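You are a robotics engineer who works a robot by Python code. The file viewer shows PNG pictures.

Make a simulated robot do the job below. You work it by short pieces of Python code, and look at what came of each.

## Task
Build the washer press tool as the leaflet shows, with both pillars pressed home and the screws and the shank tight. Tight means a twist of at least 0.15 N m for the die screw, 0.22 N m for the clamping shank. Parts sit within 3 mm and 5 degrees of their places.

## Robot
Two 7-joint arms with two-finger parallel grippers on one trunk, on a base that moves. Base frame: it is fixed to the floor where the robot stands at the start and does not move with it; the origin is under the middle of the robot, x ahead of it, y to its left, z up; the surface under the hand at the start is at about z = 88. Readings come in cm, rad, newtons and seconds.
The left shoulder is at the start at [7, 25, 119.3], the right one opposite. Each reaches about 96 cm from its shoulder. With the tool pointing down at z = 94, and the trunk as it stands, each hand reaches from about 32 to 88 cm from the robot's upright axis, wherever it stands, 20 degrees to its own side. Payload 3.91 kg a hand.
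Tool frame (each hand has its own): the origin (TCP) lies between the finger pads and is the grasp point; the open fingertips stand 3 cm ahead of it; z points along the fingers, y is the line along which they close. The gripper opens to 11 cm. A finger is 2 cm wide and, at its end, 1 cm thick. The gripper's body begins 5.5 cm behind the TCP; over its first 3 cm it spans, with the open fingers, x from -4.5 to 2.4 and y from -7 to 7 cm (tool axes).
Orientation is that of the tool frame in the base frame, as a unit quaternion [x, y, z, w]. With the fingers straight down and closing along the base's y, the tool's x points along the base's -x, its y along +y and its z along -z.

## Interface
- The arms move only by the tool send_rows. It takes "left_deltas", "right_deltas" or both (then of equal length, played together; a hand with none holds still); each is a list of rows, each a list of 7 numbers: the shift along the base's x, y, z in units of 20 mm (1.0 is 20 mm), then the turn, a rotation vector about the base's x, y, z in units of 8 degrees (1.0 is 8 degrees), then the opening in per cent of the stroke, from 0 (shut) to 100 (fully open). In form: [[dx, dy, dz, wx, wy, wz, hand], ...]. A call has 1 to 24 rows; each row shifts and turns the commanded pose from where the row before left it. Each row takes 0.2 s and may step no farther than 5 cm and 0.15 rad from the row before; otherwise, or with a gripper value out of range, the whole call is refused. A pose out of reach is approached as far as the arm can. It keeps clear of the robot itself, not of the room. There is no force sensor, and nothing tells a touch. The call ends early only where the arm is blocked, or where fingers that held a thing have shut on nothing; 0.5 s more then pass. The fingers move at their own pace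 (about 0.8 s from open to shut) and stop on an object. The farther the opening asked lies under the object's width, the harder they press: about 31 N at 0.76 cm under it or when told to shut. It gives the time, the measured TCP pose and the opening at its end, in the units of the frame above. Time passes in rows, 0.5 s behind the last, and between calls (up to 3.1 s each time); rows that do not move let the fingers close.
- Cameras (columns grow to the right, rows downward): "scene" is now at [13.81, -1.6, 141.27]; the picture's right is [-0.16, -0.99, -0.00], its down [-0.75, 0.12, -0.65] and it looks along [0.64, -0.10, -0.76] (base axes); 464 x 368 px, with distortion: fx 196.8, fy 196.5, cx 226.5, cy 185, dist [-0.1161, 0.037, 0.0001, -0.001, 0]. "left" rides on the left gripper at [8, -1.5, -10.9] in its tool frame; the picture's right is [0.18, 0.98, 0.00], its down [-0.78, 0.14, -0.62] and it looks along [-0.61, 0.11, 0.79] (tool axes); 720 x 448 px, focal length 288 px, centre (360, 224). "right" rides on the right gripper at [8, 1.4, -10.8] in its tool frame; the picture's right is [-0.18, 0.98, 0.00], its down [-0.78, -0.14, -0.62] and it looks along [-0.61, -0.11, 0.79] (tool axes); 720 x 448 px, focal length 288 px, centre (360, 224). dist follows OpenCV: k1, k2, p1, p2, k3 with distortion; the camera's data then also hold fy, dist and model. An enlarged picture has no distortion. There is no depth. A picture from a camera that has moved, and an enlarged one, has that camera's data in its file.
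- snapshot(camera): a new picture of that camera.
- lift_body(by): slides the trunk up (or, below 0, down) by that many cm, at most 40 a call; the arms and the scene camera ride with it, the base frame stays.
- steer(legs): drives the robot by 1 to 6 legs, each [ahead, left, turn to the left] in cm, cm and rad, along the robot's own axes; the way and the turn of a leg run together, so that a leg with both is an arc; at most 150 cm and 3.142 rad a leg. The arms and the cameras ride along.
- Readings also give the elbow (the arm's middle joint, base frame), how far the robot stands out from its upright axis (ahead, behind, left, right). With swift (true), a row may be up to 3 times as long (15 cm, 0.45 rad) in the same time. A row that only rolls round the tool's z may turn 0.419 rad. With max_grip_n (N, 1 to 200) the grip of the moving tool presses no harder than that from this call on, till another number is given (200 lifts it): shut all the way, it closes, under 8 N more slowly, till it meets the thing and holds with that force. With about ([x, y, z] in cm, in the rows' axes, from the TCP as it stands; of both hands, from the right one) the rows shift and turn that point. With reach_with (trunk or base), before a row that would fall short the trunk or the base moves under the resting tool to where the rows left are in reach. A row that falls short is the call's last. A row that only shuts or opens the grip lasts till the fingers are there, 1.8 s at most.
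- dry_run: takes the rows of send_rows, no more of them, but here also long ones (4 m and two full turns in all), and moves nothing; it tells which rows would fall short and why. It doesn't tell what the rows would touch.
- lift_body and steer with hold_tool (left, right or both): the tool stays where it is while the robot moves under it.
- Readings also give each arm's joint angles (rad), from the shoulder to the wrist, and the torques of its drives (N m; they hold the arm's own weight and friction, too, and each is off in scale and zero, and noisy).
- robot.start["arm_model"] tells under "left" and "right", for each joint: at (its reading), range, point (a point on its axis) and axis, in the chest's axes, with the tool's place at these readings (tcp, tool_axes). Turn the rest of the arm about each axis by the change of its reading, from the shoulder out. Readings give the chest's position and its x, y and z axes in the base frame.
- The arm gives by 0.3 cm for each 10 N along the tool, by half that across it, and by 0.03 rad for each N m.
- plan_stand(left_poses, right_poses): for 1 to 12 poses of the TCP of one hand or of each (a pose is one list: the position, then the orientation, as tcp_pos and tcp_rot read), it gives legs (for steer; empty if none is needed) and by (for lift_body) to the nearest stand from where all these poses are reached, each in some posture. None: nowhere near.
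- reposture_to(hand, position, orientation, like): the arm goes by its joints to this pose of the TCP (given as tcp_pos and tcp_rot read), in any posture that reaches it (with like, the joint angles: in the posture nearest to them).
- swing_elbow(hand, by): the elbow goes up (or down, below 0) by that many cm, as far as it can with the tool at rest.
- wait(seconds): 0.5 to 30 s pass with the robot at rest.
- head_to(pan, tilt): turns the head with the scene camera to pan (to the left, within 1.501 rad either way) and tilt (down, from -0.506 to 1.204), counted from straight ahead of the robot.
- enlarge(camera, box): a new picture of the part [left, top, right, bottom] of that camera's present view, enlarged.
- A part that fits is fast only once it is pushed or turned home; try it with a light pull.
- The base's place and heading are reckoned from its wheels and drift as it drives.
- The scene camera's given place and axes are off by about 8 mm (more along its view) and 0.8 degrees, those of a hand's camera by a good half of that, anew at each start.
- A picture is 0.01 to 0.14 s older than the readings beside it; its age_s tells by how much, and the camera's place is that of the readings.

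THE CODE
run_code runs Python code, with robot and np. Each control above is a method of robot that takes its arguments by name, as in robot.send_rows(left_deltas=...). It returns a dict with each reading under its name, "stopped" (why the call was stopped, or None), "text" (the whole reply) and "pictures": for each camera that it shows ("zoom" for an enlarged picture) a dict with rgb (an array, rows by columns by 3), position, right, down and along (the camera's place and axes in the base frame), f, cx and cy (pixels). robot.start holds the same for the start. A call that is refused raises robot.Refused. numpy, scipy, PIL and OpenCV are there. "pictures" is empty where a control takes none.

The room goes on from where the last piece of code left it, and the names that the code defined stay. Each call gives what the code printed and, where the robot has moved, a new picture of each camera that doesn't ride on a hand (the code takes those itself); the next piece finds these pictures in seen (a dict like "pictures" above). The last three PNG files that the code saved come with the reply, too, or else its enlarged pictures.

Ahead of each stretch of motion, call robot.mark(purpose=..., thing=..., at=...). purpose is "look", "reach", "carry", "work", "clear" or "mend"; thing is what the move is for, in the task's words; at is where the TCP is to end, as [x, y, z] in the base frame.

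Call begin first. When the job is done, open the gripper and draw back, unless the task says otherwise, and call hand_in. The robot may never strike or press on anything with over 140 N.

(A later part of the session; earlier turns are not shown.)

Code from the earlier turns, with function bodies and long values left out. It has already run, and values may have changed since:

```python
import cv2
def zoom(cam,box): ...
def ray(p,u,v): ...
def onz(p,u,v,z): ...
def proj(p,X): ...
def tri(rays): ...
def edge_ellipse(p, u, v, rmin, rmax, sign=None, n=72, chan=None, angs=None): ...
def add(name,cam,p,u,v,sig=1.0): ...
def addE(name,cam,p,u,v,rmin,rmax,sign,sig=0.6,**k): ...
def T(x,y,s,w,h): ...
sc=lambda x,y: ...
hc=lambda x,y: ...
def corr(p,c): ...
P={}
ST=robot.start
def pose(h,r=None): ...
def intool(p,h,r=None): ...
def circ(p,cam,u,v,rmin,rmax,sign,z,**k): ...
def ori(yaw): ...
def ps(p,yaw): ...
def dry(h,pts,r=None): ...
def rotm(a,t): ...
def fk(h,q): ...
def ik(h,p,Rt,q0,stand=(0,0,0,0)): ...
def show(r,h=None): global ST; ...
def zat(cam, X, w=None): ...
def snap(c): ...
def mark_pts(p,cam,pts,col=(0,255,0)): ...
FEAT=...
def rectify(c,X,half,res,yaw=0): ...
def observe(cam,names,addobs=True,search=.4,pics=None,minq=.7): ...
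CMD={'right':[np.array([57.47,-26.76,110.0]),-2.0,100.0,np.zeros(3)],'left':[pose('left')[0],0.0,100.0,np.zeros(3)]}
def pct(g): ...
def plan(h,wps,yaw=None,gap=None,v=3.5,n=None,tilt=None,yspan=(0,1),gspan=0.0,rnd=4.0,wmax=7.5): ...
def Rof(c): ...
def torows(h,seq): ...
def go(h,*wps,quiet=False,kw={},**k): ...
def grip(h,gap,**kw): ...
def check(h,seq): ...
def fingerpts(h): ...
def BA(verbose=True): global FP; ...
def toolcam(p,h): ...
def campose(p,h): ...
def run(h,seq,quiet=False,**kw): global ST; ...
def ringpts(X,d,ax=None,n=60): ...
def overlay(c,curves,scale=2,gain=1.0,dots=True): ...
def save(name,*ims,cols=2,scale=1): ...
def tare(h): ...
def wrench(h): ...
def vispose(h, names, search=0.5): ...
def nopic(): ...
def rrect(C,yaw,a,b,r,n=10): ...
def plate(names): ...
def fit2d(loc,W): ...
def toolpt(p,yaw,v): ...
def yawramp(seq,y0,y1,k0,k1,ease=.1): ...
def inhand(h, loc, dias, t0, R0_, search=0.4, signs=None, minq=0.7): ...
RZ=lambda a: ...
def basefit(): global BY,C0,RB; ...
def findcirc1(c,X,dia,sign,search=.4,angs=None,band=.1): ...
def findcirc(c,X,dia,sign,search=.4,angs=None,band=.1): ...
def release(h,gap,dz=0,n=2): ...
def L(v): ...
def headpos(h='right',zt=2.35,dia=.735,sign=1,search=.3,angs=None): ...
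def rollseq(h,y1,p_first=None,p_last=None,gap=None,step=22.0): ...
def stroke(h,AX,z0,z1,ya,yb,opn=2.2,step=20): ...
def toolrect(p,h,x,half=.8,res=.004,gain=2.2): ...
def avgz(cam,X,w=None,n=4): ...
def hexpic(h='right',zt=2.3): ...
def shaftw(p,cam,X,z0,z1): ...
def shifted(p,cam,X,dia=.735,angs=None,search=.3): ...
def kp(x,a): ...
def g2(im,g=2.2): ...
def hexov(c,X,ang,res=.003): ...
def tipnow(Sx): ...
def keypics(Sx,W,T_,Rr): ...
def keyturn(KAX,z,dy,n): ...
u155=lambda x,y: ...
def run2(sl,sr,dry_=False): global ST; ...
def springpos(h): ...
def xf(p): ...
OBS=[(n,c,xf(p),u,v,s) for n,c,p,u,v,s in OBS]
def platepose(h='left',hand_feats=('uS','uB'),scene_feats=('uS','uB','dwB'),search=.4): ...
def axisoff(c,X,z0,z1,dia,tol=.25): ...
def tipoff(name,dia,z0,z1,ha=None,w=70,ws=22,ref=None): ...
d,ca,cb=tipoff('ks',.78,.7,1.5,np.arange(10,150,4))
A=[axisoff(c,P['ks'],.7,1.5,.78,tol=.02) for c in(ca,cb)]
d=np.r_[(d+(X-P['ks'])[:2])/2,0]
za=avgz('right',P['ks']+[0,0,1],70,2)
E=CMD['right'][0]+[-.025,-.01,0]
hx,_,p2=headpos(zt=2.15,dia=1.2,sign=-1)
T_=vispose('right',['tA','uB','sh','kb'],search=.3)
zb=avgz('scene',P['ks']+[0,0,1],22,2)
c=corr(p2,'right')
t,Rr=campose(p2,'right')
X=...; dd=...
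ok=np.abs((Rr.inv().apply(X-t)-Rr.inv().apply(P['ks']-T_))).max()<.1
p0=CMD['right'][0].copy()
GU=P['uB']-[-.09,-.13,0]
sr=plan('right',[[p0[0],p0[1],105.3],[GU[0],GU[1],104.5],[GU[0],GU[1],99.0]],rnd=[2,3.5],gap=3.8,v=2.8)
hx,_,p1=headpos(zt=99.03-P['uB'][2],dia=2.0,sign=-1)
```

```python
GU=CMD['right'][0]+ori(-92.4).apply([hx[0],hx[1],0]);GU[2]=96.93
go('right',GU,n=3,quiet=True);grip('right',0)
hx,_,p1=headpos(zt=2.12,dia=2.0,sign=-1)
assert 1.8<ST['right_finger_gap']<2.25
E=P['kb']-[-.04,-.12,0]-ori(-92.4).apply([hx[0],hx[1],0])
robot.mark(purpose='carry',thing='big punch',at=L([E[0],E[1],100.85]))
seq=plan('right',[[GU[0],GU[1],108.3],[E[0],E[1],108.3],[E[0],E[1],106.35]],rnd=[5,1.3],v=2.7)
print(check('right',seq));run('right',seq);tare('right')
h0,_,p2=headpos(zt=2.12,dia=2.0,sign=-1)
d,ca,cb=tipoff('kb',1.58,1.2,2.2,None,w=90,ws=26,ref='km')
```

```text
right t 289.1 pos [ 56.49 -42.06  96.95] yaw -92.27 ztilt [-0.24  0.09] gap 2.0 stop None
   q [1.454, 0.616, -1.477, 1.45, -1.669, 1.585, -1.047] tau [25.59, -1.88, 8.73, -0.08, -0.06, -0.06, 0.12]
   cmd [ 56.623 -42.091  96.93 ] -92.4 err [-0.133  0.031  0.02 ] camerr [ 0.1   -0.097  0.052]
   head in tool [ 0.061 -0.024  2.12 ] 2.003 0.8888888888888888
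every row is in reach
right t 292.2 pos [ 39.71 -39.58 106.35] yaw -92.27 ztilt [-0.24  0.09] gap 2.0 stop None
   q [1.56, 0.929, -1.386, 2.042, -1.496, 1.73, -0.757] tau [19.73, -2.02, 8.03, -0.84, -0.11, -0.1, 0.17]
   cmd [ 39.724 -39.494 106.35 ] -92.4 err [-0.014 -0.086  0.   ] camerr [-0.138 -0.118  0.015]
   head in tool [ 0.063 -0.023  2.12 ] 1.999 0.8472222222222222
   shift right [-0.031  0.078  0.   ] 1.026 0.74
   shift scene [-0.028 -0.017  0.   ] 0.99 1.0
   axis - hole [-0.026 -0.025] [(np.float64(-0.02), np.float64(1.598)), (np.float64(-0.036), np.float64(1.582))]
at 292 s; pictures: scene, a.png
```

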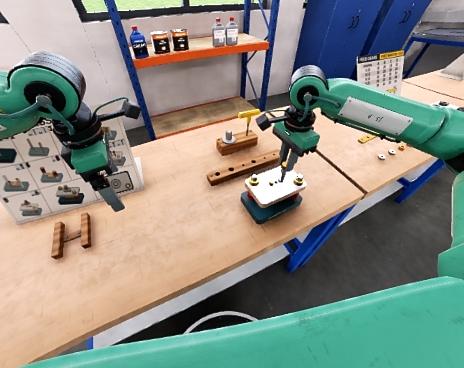

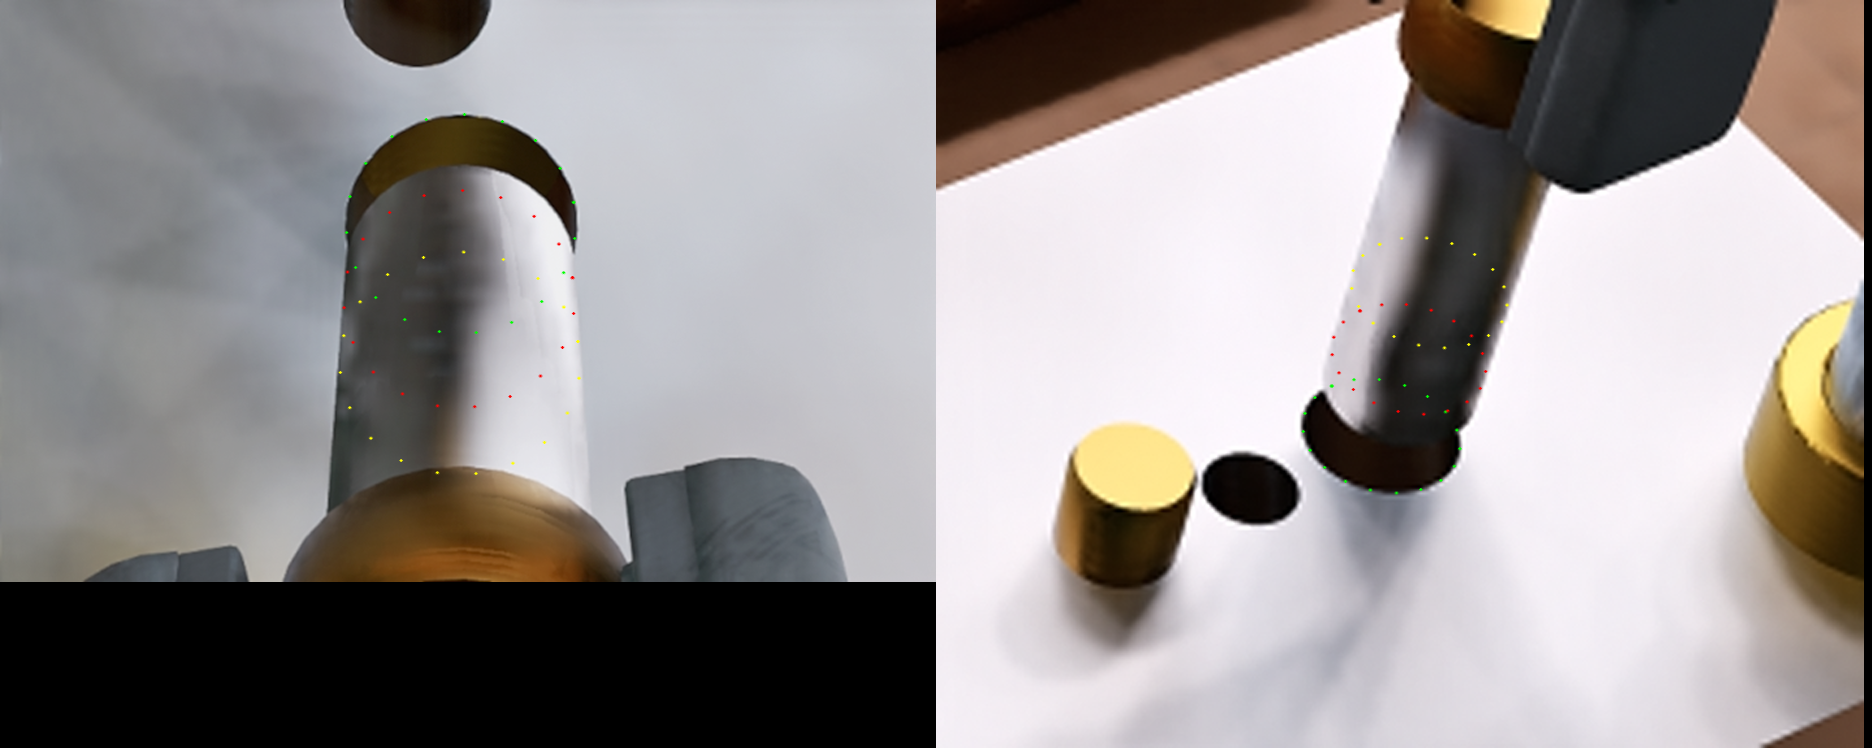

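```python
P['hs']=P['ks']+[0,0,1.2];FEAT['hs']=(1.2,-1);P['hb']=P['kb']+[0,0,1.2];FEAT['hb']=(2.0,-1)
VF=['tA','km','hs','sh'];T0=vispose('right',VF,search=.3);off0=T0[2]-CMD['right'][0][2]
E=CMD['right'][0]-d*.8;c=CMD['right']
run('right',[[E-[0,0,dz],c[1],0.0,c[3]] for dz in (.15,.45,.8,1.1)])
F=wrench('right');hx,_,p2=headpos(zt=2.12,dia=2.0,sign=-1);T_=vispose('right',VF,search=.3)
save('a.png',avgz('right',P['kb']+[0,0,1],90,2),avgz('scene',P['kb']+[0,0,1],26,2))
assert T_[2]-CMD['right'][0][2]-off0<.12 and np.abs(hx-h0).max()<.05
go('right',[E[0],E[1],100.62],n=8)
F=wrench('right');hx,_,p2=headpos(zt=2.12,dia=2.0,sign=-1);T_=vispose('right',VF,search=.3)
save('a.png',p2,avgz('scene',P['kb']+[0,0,1],26,2))
```

```text
vis [ 39.594 -39.788 106.043] vis-cmd [-0.13  -0.295 -0.307] 2 [0.002 0.002]
right t 293.9 pos [ 39.64 -39.53 105.31] yaw -92.35 ztilt [-0.41 -0.07] gap 2.0 stop None
   q [1.543, 0.925, -1.396, 2.042, -1.517, 1.719, -0.756] tau [19.86, -2.9, 8.11, -0.69, -0.21, -0.57, 0.12]
   cmd [ 39.745 -39.473 105.25 ] -92.4 err [-0.105 -0.057  0.06 ] camerr [-0.041 -0.171 -0.03 ]
   load on hand [-1.49 -1.57  0.57  0.05  0.13 -0.05]
   head in tool [ 0.064 -0.023  2.12 ] 2.003 0.9027777777777778
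   vis [ 39.698 -39.616 105.289] vis-cmd [-0.047 -0.143  0.039] 3 [0.002 0.01  0.012]
Traceback (most recent call last):
  File "code106", line 8, in <module>
    assert T_[2]-CMD['right'][0][2]-off0<.12 and np.abs(hx-h0).max()<.05
           ^^^^^^^^^^^^^^^^^^^^^^^^^^^^^^^^^^^^^^^^^^^^^^^^^^^^^^^^^^^^^
AssertionError
at 294 s; pictures: scene, a.png
```

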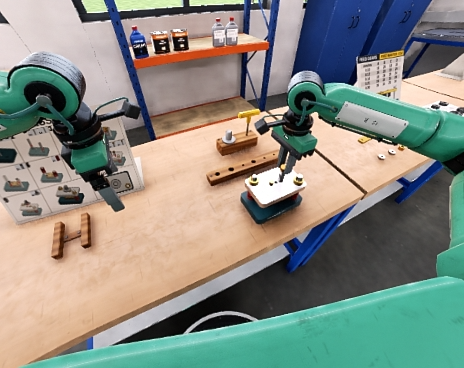

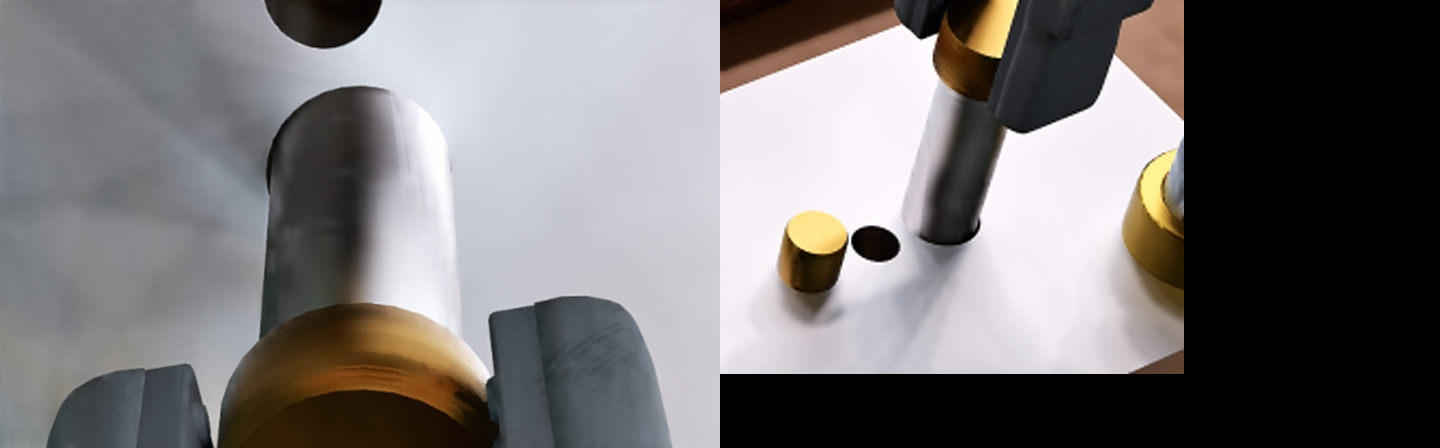

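```python
go('right',[E[0]-.015,E[1]-.02,100.62],n=8)
F=wrench('right');hx,_,p2=headpos(zt=2.12,dia=2.0,sign=-1);T_=vispose('right',VF,search=.3)
c=corr(p2,'right');t,Rr=campose(p2,'right');ht=Rr.inv().apply(P['kb']-T_);print('hole in tool',ht)
X,dd,q=findcirc(c,t+Rr.apply(ht),2.08,0,search=.2,angs=np.arange(35,130,3));print(Rr.inv().apply(X-t),dd,q)
zs=avgz('scene',P['sh']-[0,0,2],30,2);cs=corr(zs,'scene');X,d,q=findcirc(cs,P['sh'],2.1,-1,search=.3);print(X,P['sh'])
save('a.png',overlay(p2,[],1.3),overlay(cs,[ringpts(X,2.1,n=16),ringpts(X-[0,0,.5],2.5,n=16),ringpts(X-[0,0,3.9],2.5,n=16),ringpts(X-[0,0,3.9],5.2,n=24),ringpts(X-[0,0,4.5],5.2,n=24)],2))
```

```text
right t 295.8 pos [ 39.76 -39.53 100.71] yaw -92.27 ztilt [-0.16  0.  ] gap 2.0 stop None
   q [1.466, 0.932, -1.429, 2.053, -1.6, 1.651, -0.763] tau [17.79, -2.28, 6.53, -0.45, 0.09, -0.5, 0.13]
   cmd [ 39.73  -39.493 100.62 ] -92.4 err [ 0.03  -0.037  0.09 ] camerr [ 0.021 -0.15   0.174]
   load on hand [ 0.59 -0.87  4.71 -0.25  0.26 -0.04]
   head in tool [ 0.063 -0.023  2.12 ] 2.005 0.8888888888888888
   vis [ 39.7   -39.618 100.832] vis-cmd [-0.03  -0.124  0.212] 3 [0.004 0.011 0.012]
hole in tool [ 0.067 -0.025  3.294]
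[ 0.058 -0.013  3.294] 2.0850777354096577 0.90625
[ 70.666 -39.338  97.046] [ 70.698 -39.324  97.046]
at 296 s; pictures: scene, a.png
```

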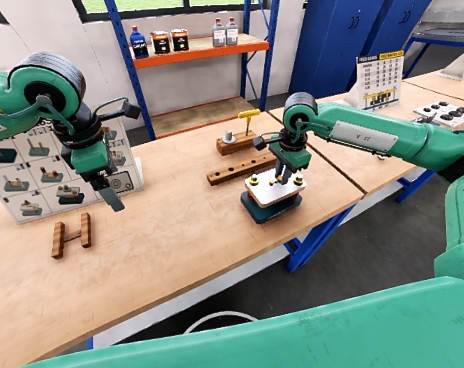

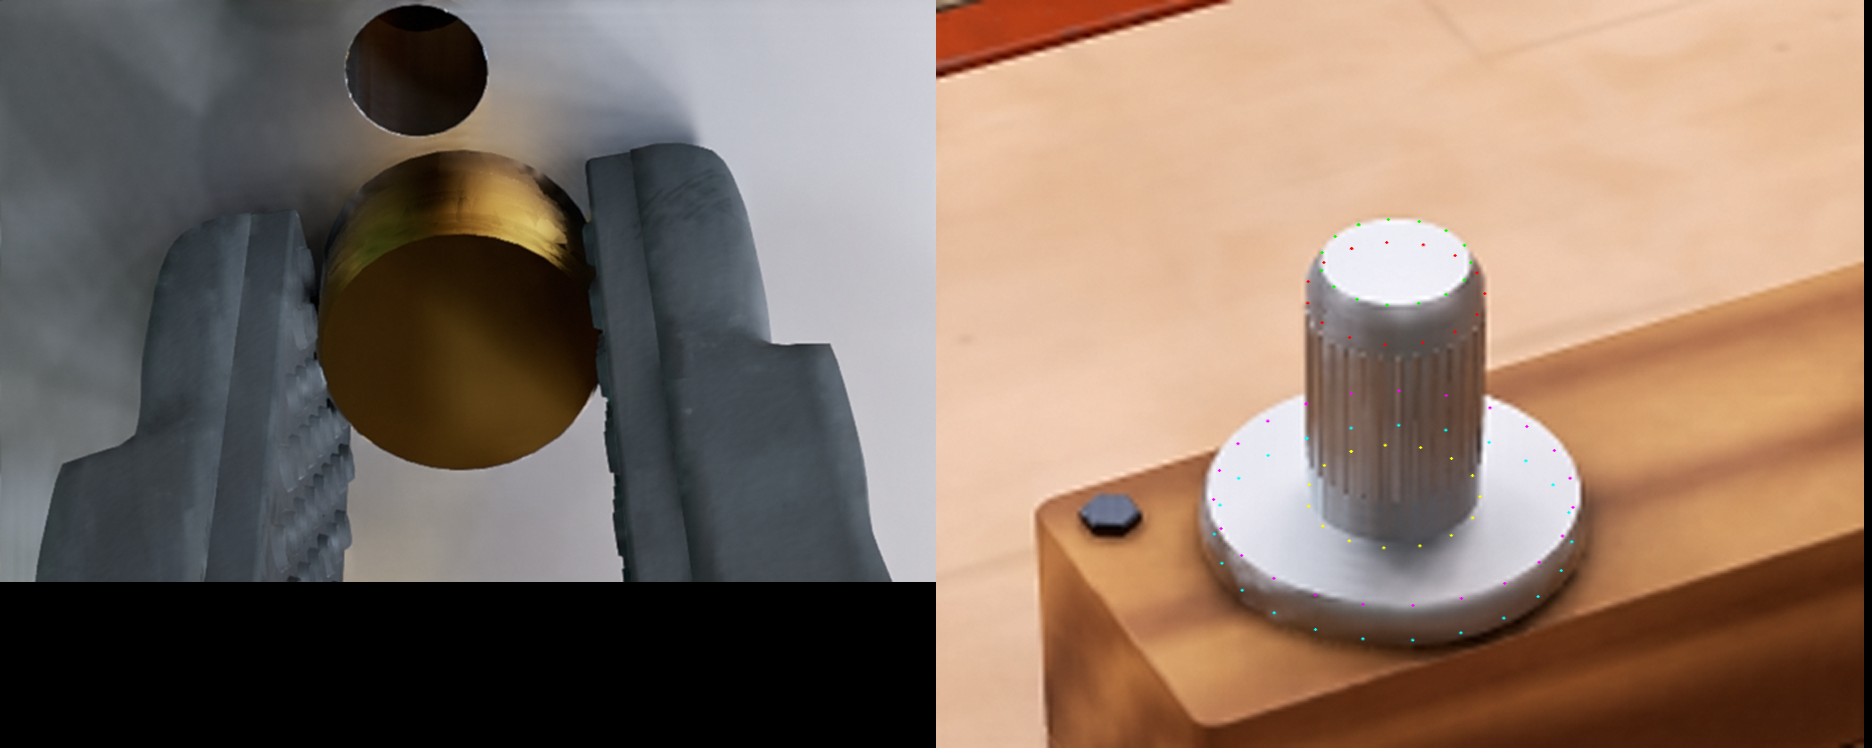

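```python
p0=CMD['right'][0].copy()
robot.mark(purpose='clear',thing='big punch',at=L([p0[0],p0[1],105]))
release('right',4.2,.15,2)
GH=P['sh']-[-.03,-.09,0]
robot.mark(purpose='reach',thing='clamping shank',at=L([GH[0],GH[1],98.45]))
sr=plan('right',[[p0[0],p0[1],105.5],[GH[0],GH[1],105.5],[GH[0],GH[1],101.2]],rnd=[2.2,3],v=3.0)
print(check('right',sr));run('right',sr);tare('right')
t,Rr=campose(snap('right'),'right')
hx,dd,p1=headpos(zt=101.22-P['sh'][2],dia=2.09,sign=-1)
o=observe('scene',['km','hs','hb','tA','tB'],search=.3)
t,Rr=campose(p1,'right');pz=avgz('right',P['sh']-[0,0,2.5],200,2)
save('a.png',overlay(toolcam(pz,'right'),[ringpts(hx,2.09,n=20),ringpts(hx+[0,0,3.8],5.5,n=30),ringpts(hx+[0,0,4.5],5.6,n=30)],1.5,1.2))
```

```text
every row is in reach
right t 300.8 pos [ 70.72 -39.28 101.24] yaw -92.27 ztilt [-0.32  0.01] gap 4.19 stop None
   q [1.546, 0.19, -1.463, 0.738, -1.665, 1.621, -1.332] tau [29.34, -2.47, 5.53, 0.2, 0.0, -0.1, 0.11]
   cmd [ 70.728 -39.234 101.2  ] -92.4 err [-0.008 -0.046  0.04 ] camerr [-0.144  0.045 -0.018]
   head in tool [0.058 0.099 4.173] 2.095 0.9861111111111112
km scene [ 39.743 -37.863  97.54 ] d [ 0.008 -0.009] dia 0.969 q 0.99 
hs scene [ 39.817 -36.14   98.742] d [0.01  0.016] dia 1.195 q 0.85 
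hb scene [ 39.619 -39.468  98.738] d [-0.043  0.084] dia 1.898 q 0.82 
tA scene [ 42.961 -31.967 100.361] d [-0.029 -0.009] dia 1.320 q 0.78 
tB scene [ 36.522 -43.707 100.355] d [ 0.001 -0.011] dia 1.632 q 0.92
at 301 s; pictures: scene, o_scene.png, a.png
```

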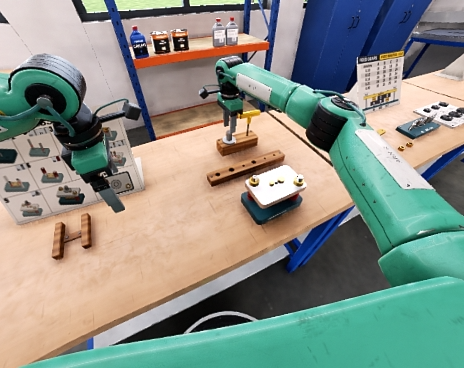

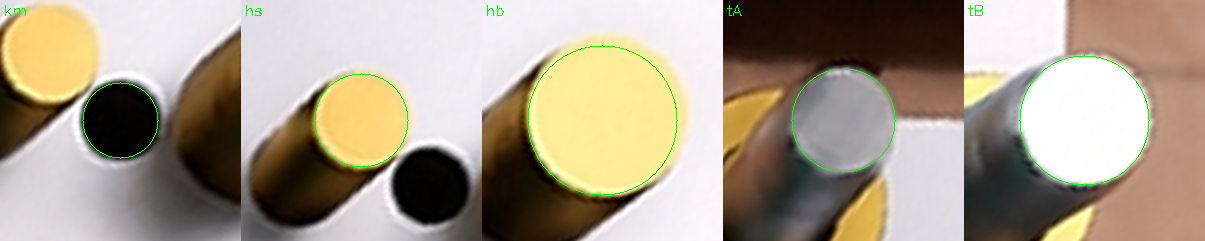

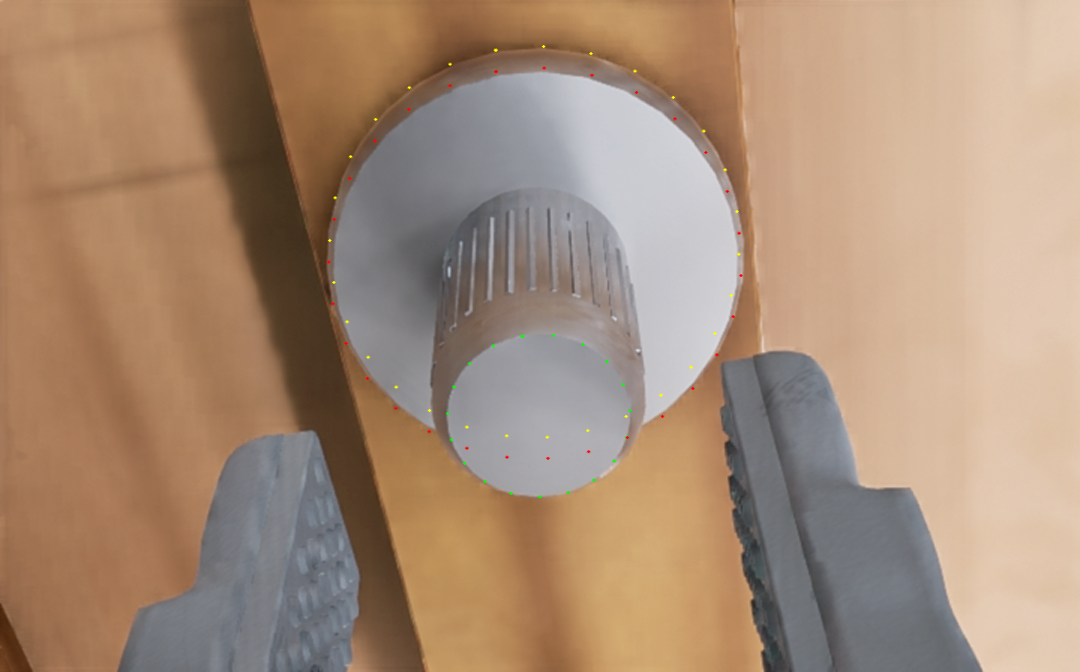

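```python
OBS=[o for o in OBS if o[0]!='hb']
def shankpose(zt,search=.3):
    t,Rr=campose(snap('right'),'right');p=avgz('right',t+Rr.apply([0,0,zt+2.6]),200,3);c=toolcam(p,'right')
    A,d1,q1=findcirc(c,[0,0,zt],2.09,0,search=search);B,d2,q2=findcirc(c,[0,0,zt+3.8],5.36,0,search=search,angs=np.arange(-62,62,2))
    print('   knob top',A,round(d1,3),round(q1,2),'flange',B,round(d2,3),round(q2,2))
    return A,B,overlay(c,[ringpts(A,d1,n=20),ringpts(B,d2,n=40)],1.3,1.1)
A,B,i0=shankpose(4.17)
GH=CMD['right'][0]+ori(-92.4).apply([hx[0],hx[1],0]);GH[2]=98.43
go('right',GH,n=4,quiet=True);F=wrench('right');grip('right',0)
A,B,i1=shankpose(1.4)
assert 2.2<ST['right_finger_gap']<2.7
robot.mark(purpose='carry',thing='clamping shank',at=L([P['km'][0],P['km'][1],105]))
go('right',GH+[0,0,4.6],n=5)
A,B,i2=shankpose(1.4)
zs=avgz('scene',P['sh']+[0,-1,1],40,2)
save('a.png',i0,i1,i2,overlay(zs,[],1.55))
```

```text
knob top [0.062 0.096 4.17 ] 2.096 0.88 flange [0.055 0.108 7.97 ] 5.393 0.95
   load on hand [ 1.46  0.1  -0.49  0.09  0.37 -0.  ]
right t 302.5 pos [ 70.78 -39.19  98.35] yaw -92.11 ztilt [-0.17 -0.16] gap 2.46 stop None
   q [1.511, 0.185, -1.473, 0.73, -1.677, 1.583, -1.335] tau [30.6, -1.97, 5.62, -0.59, -0.27, -0.15, 0.12]
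   cmd [ 70.829 -39.181  98.43 ] -92.4 err [-0.049 -0.009 -0.08 ] camerr [ 0.001 -0.127  0.044]
   knob top [-0.006 -0.011  1.4  ] 2.092 0.94 flange [ 0.001 -0.006  5.2  ] 5.369 0.98
right t 304.0 pos [ 70.93 -39.11 102.98] yaw -92.27 ztilt [-0.16  0.  ] gap 2.46 stop None
   q [1.571, 0.185, -1.459, 0.735, -1.658, 1.642, -1.332] tau [32.43, -2.27, 5.9, 0.04, -0.08, -0.11, 0.1]
   cmd [ 70.829 -39.181 103.03 ] -92.4 err [ 0.101  0.071 -0.05 ] camerr [ 0.074 -0.044  0.062]
   knob top [-0.006 -0.008  1.4  ] 2.09 0.9 flange [0.284 0.043 5.2  ] 5.41 0.92
at 304 s; pictures: scene, a.png
```

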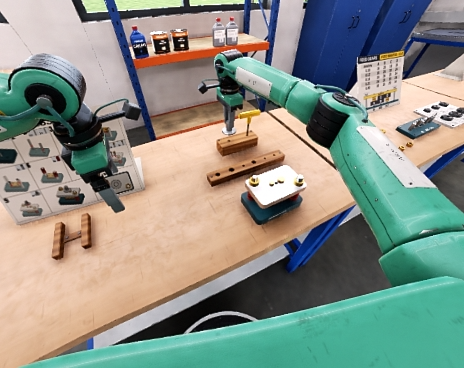

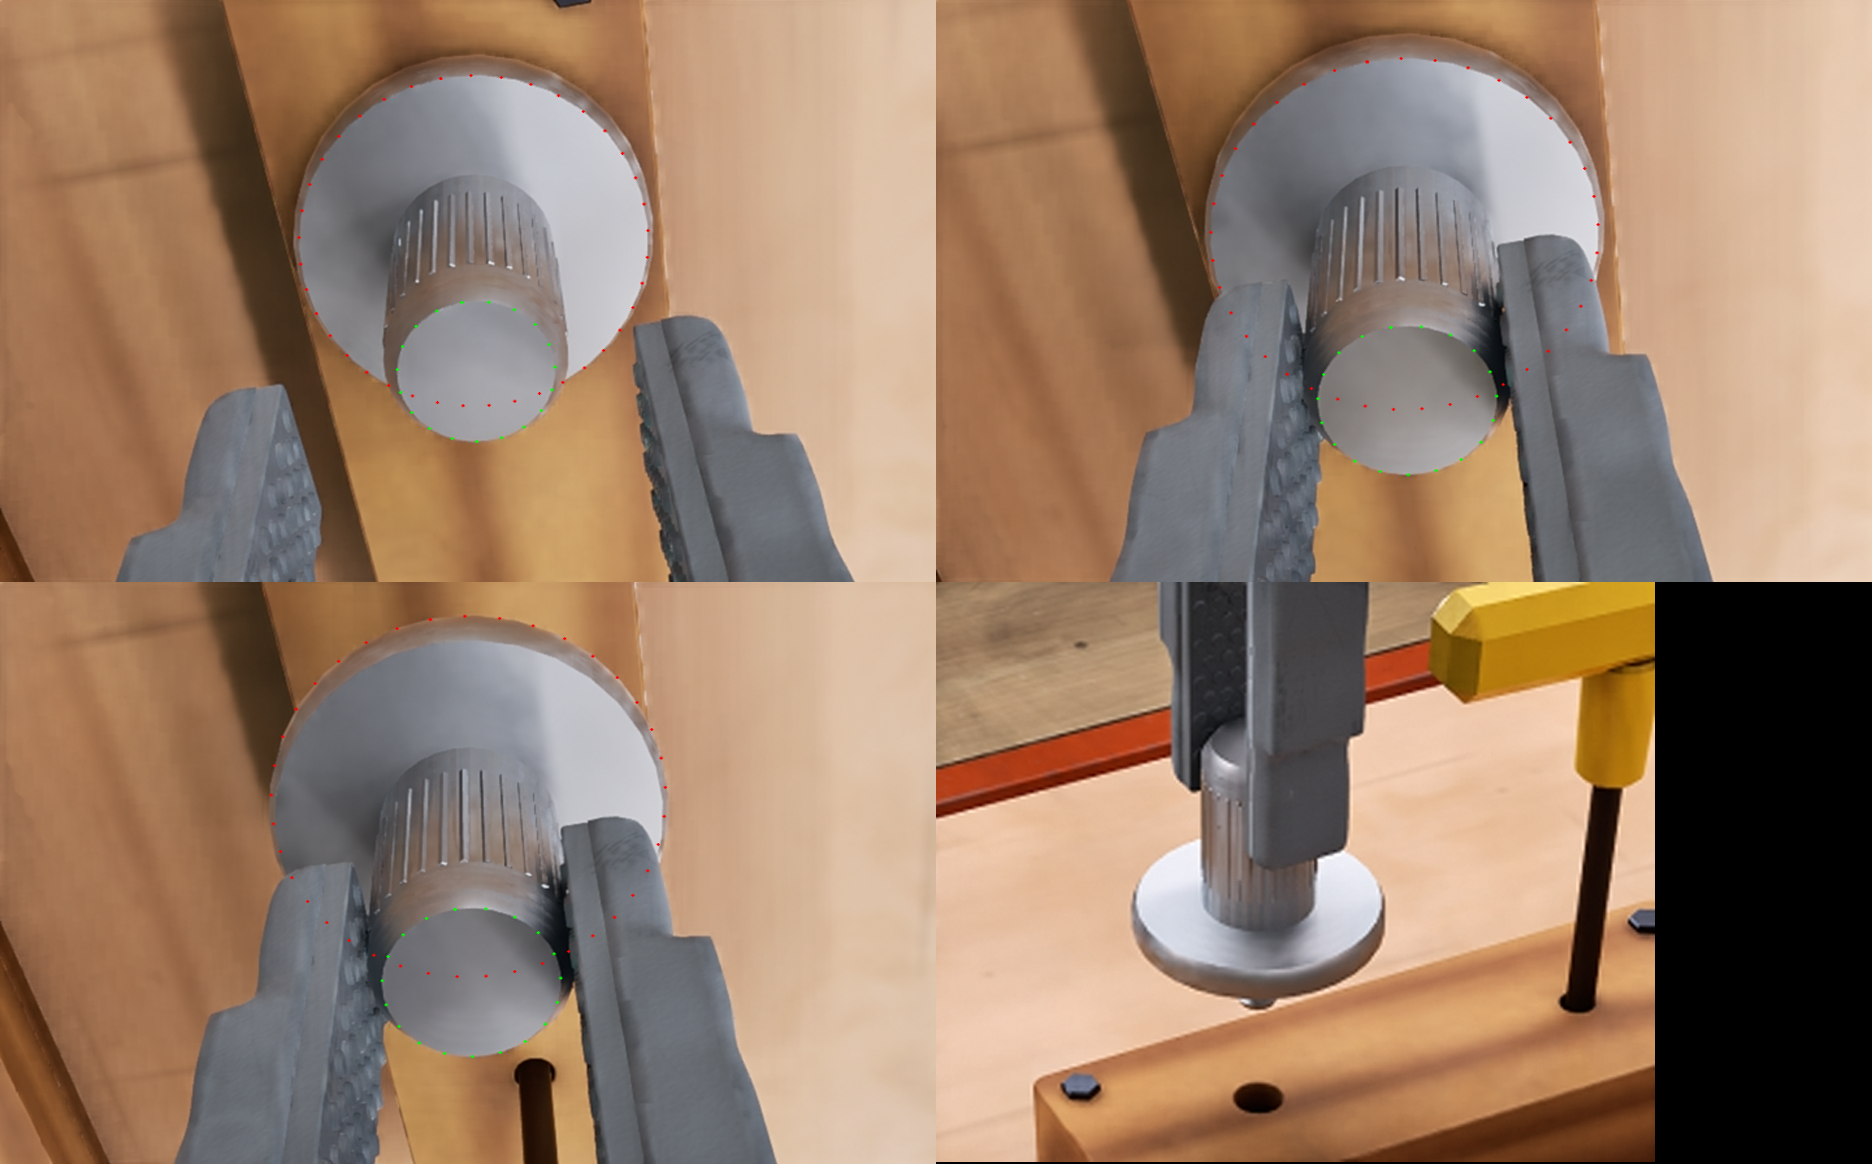

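```python
KM=P['km'].copy()
tgt=np.array([KM[0]+.04,KM[1]+.08,107.5])
seq=plan('right',[[68.5,-39.0,109.5],[tgt[0],tgt[1],110.0],tgt],n=21,rnd=[4,3])
yawramp(seq,CMD['right'][1],30.,3,21,.15)
for s in seq: print(s[0].round(2),round(s[1],1))
print(check('right',seq))
p=snap('scene');p2=zat('scene',[70.8,-39.2,98],90);p3=zat('scene',KM,130)
save('s.png',cv2.resize(p['rgb'],None,fx=2,fy=2),cv2.resize(p2['rgb'],(928,736)),cv2.resize(p3['rgb'],(928,736)),cols=2)
```

```text
[ 70.75 -39.18 103.24] -92.4
[ 70.53 -39.16 103.85] -92.4
[ 70.16 -39.13 104.88] -92.4
[ 69.62 -39.09 106.31] -90.9
[ 68.55 -39.02 107.95] -86.5
[ 66.65 -38.93 109.19] -79.1
[ 64.4  -38.83 109.57] -71.1
[ 62.11 -38.73 109.61] -63.1
[ 59.81 -38.63 109.65] -55.1
[ 57.52 -38.53 109.69] -47.2
[ 55.23 -38.43 109.73] -39.2
[ 52.93 -38.34 109.77] -31.2
[ 50.64 -38.24 109.81] -23.2
[ 48.35 -38.14 109.85] -15.2
[ 46.05 -38.04 109.89] -7.3
[ 43.76 -37.94 109.93] 0.7
[ 41.8  -37.86 109.89] 8.7
[ 40.41 -37.8  109.3 ] 16.7
[ 39.87 -37.78 108.37] 24.1
[ 39.78 -37.77 107.72] 28.5
[ 39.77 -37.77 107.5 ] 30.0
every row is in reach
at 304 s; pictures: scene, s.png
```

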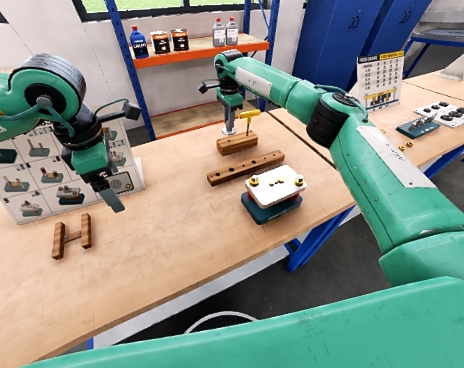

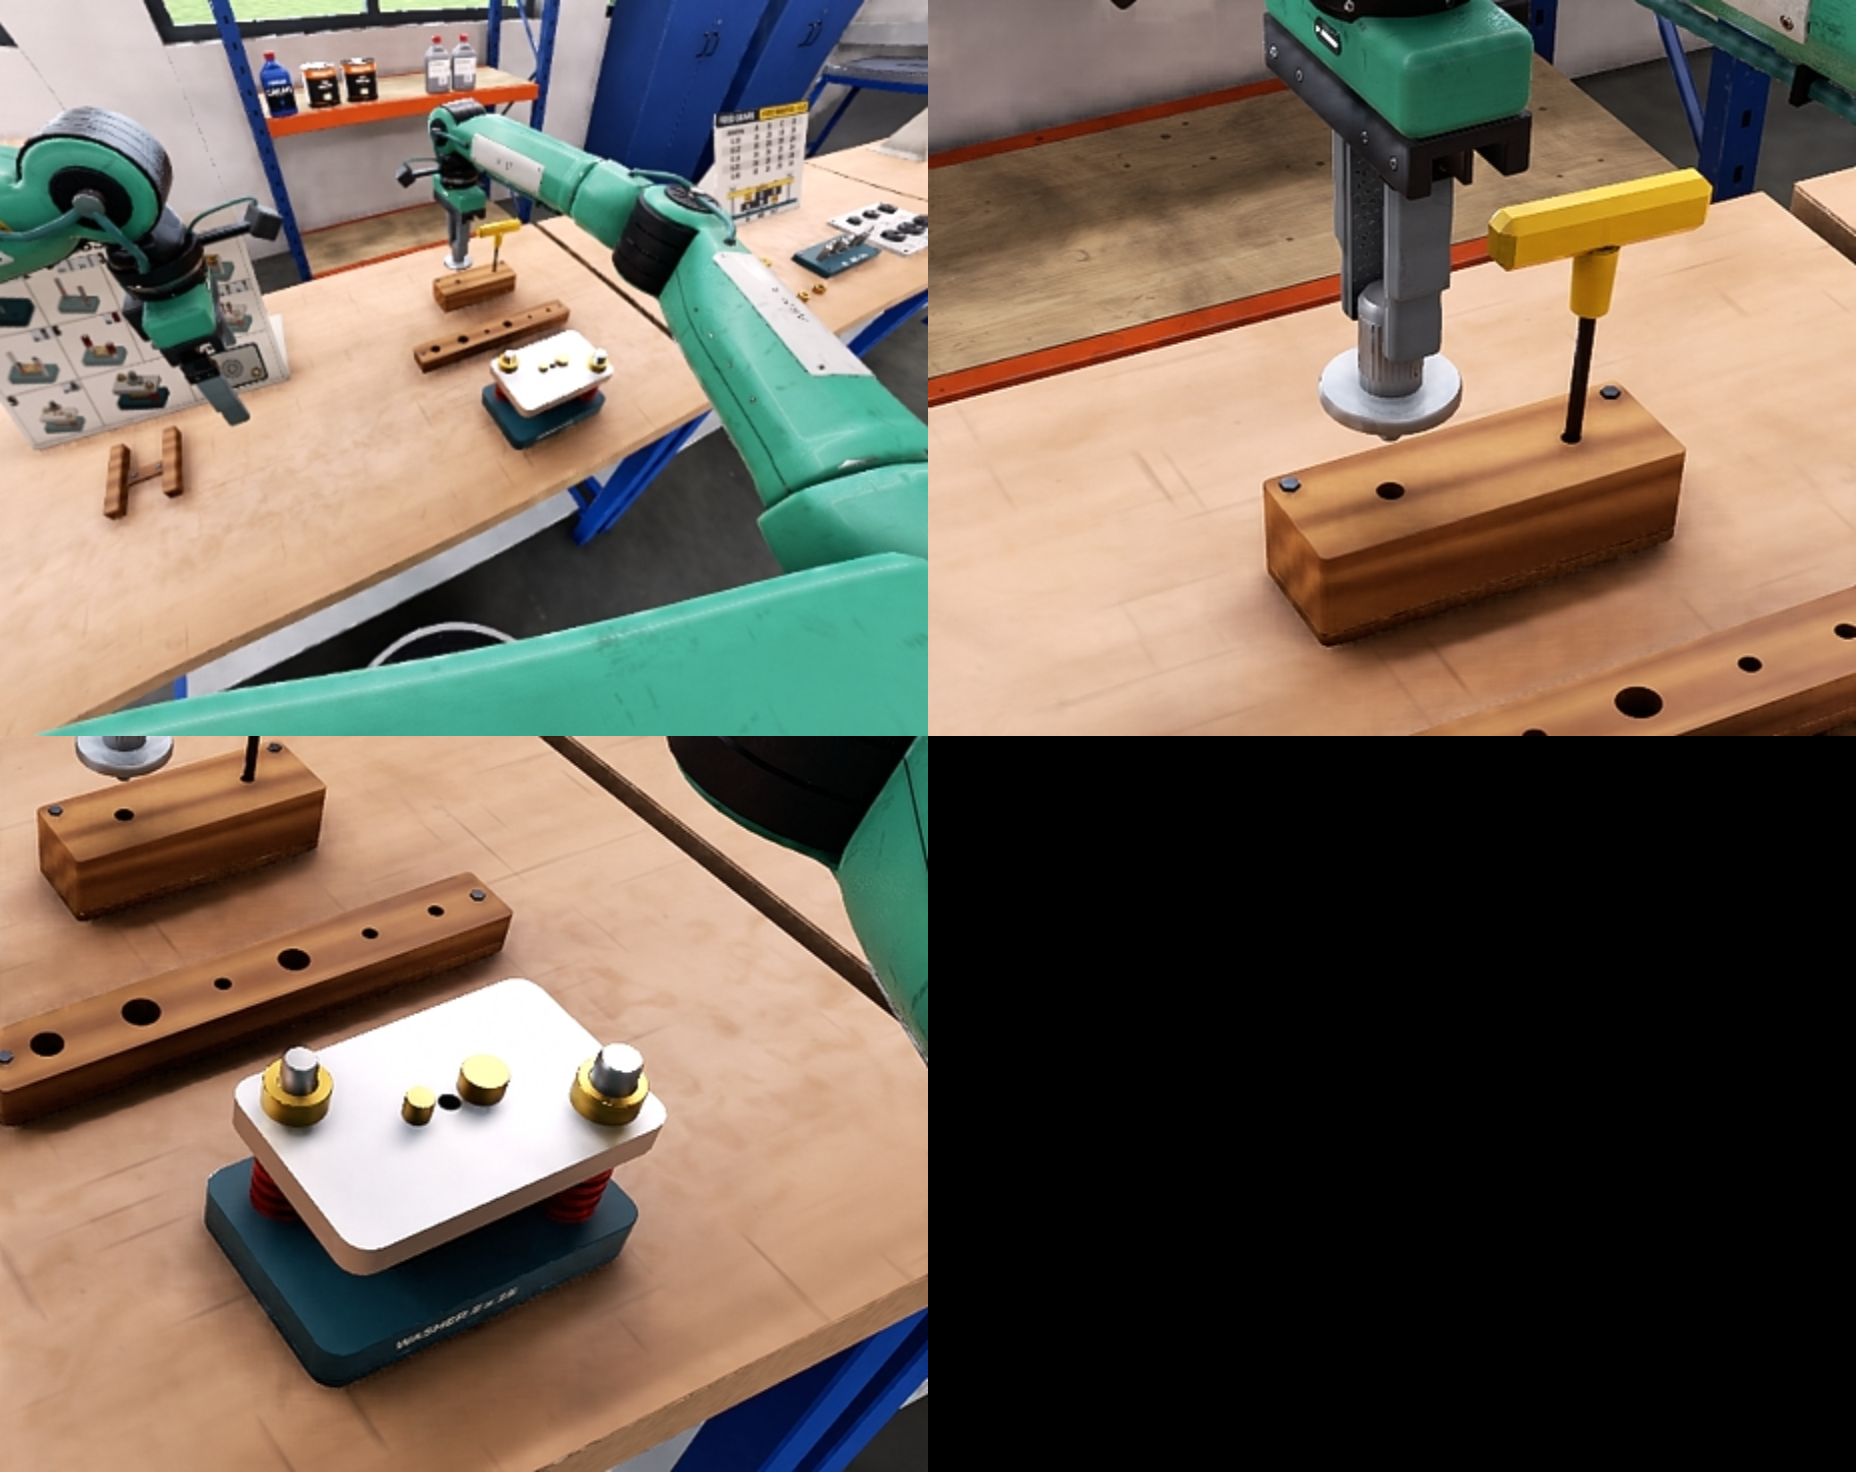

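```python
robot.mark(purpose='carry',thing='clamping shank',at=L([KM[0],KM[1],105.5]))
seq=plan('right',[[68.5,-39.0,109.5],[50,-37.9,110.0],[42.6,-37.6,109.3]],n=20,rnd=[4,6])
yawramp(seq,CMD['right'][1],30.,3,20,.15)
print(np.diff([s[1] for s in seq]).round(1))
run('right',seq)
tare('right')
T=vispose('right',['tA','tB','km','hs','hb'])
A,B,im=shankpose(1.4,.12)
save('s.png',cv2.resize(snap('right')['rgb'],None,fx=1.3,fy=1.3),im)
```

```text
[0.  0.  1.7 5.  8.3 8.4 8.4 8.4 8.4 8.4 8.4 8.4 8.4 8.4 8.4 8.4 8.3 5.  1.7]
right t 309.1 pos [ 42.54 -37.52 109.27] yaw 30.02 ztilt [-0.14  0.08] gap 2.46 stop None
   q [1.585, 0.824, -1.342, 1.958, -1.471, 1.787, -2.864] tau [22.17, -2.42, 8.56, -1.77, -0.08, 0.0, 0.18]
   cmd [ 42.6 -37.6 109.3] 30.0 err [-0.06  0.08 -0.03] camerr [-0.099 -0.028  0.17 ]
   vis [ 42.516 -37.662 109.368] vis-cmd [-0.084 -0.062  0.068] 5 [0.027 0.022 0.01  0.023 0.029]
   knob top [-0.008 -0.005  1.4  ] 2.104 0.96 flange [-0.016 -0.004  5.2  ] 5.393 1.0
at 309 s; pictures: scene, s.png
```

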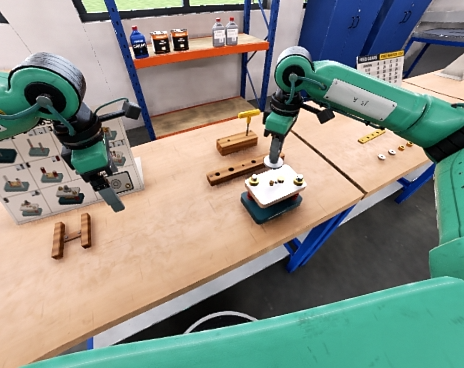

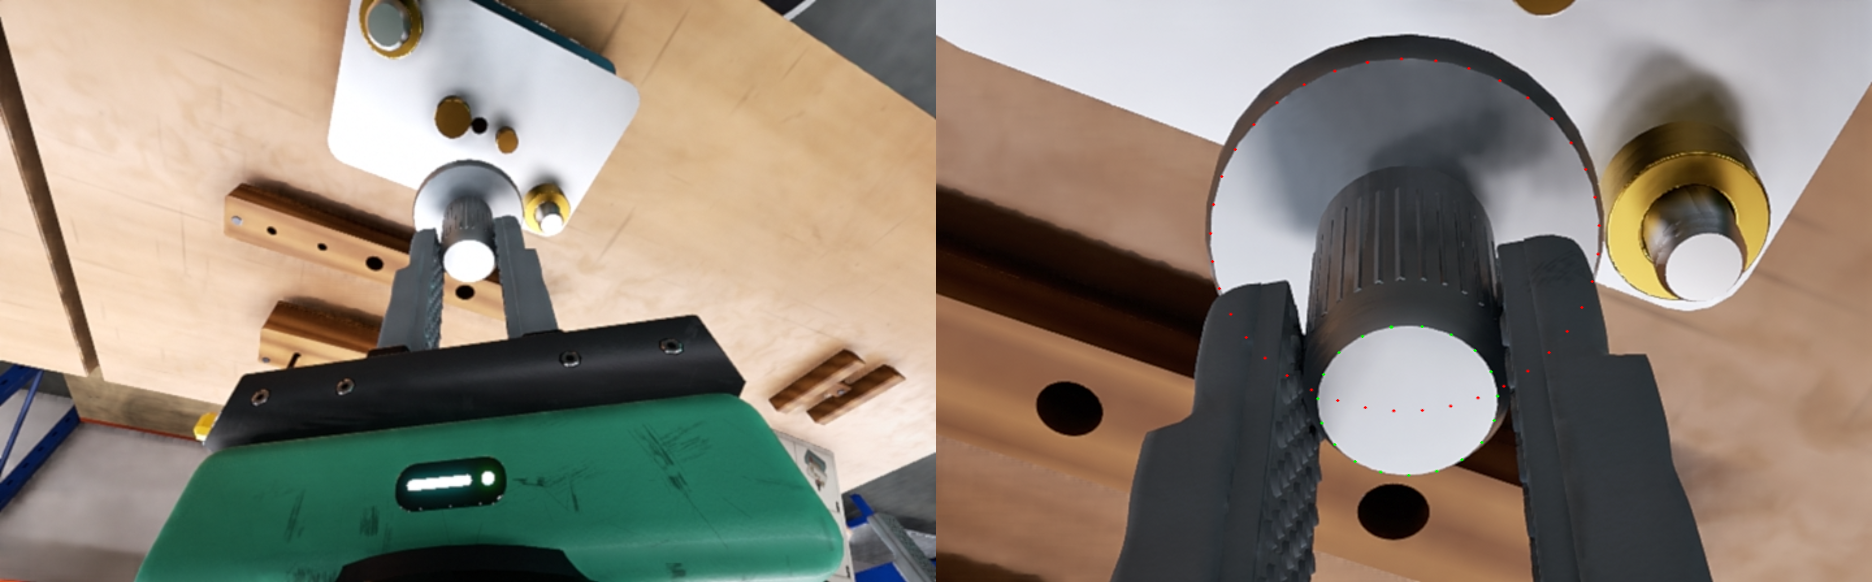

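```python
t,Rr=campose(snap('right'),'right')
tip=T+Rr.apply([-.02,0,8.0]);print('tip',tip,'tip-cmd',tip-CMD['right'][0])
off=(tip-CMD['right'][0])[:2]
xy=KM[:2]-off;print(xy)
seq=plan('right',[[xy[0],xy[1],108.6],[xy[0],xy[1],106.15]],n=9,rnd=1.2)
for s in seq: print(s[0].round(2))
run('right',seq)
wrench('right')
T=vispose('right',['tA','tB'])
A,B,im=shankpose(1.4,.12)
t,Rr=campose(snap('right'),'right')
if T is not None: print('tip-KM',T+Rr.apply([-.02,0,8.0])-KM)
ps=avgz('scene',KM+[0,0,2],77,3);cs=corr(ps,'scene')
save('s.png',cv2.resize(snap('right')['rgb'],None,fx=1.3,fy=1.3),im,overlay(cs,[ringpts([KM[0],KM[1],106.2-5.2],5.39,n=40),ringpts(KM,1.0,n=12)],2),cols=2)
```

```text
tip [ 42.51  -37.648 101.368] tip-cmd [-0.09  -0.048 -7.932]
[ 39.824 -37.806]
[ 42.44 -37.61 109.26]
[ 41.97 -37.65 109.14]
[ 41.26 -37.7  108.96]
[ 40.56 -37.75 108.73]
[ 40.03 -37.79 108.24]
[ 39.83 -37.81 107.54]
[ 39.82 -37.81 106.8 ]
[ 39.82 -37.81 106.31]
[ 39.82 -37.81 106.15]
right t 311.2 pos [ 39.7  -37.84 106.02] yaw 30.02 ztilt [-0.14  0.08] gap 2.46 stop None
   q [1.527, 0.89, -1.354, 2.058, -1.511, 1.744, -2.84] tau [20.58, -1.42, 8.25, -1.08, -0.08, -0.09, 0.13]
   cmd [ 39.824 -37.806 106.15 ] 30.0 err [-0.124 -0.034 -0.13 ] camerr [-0.117 -0.013 -0.097]
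   load on hand [ 3.39  1.35  2.82 -0.32  0.71 -0.05]
too few
   knob top [-0.006 -0.005  1.4  ] 2.102 0.94 flange [-0.013 -0.002  5.2  ] 5.386 1.0
at 311 s; pictures: scene, s.png
```

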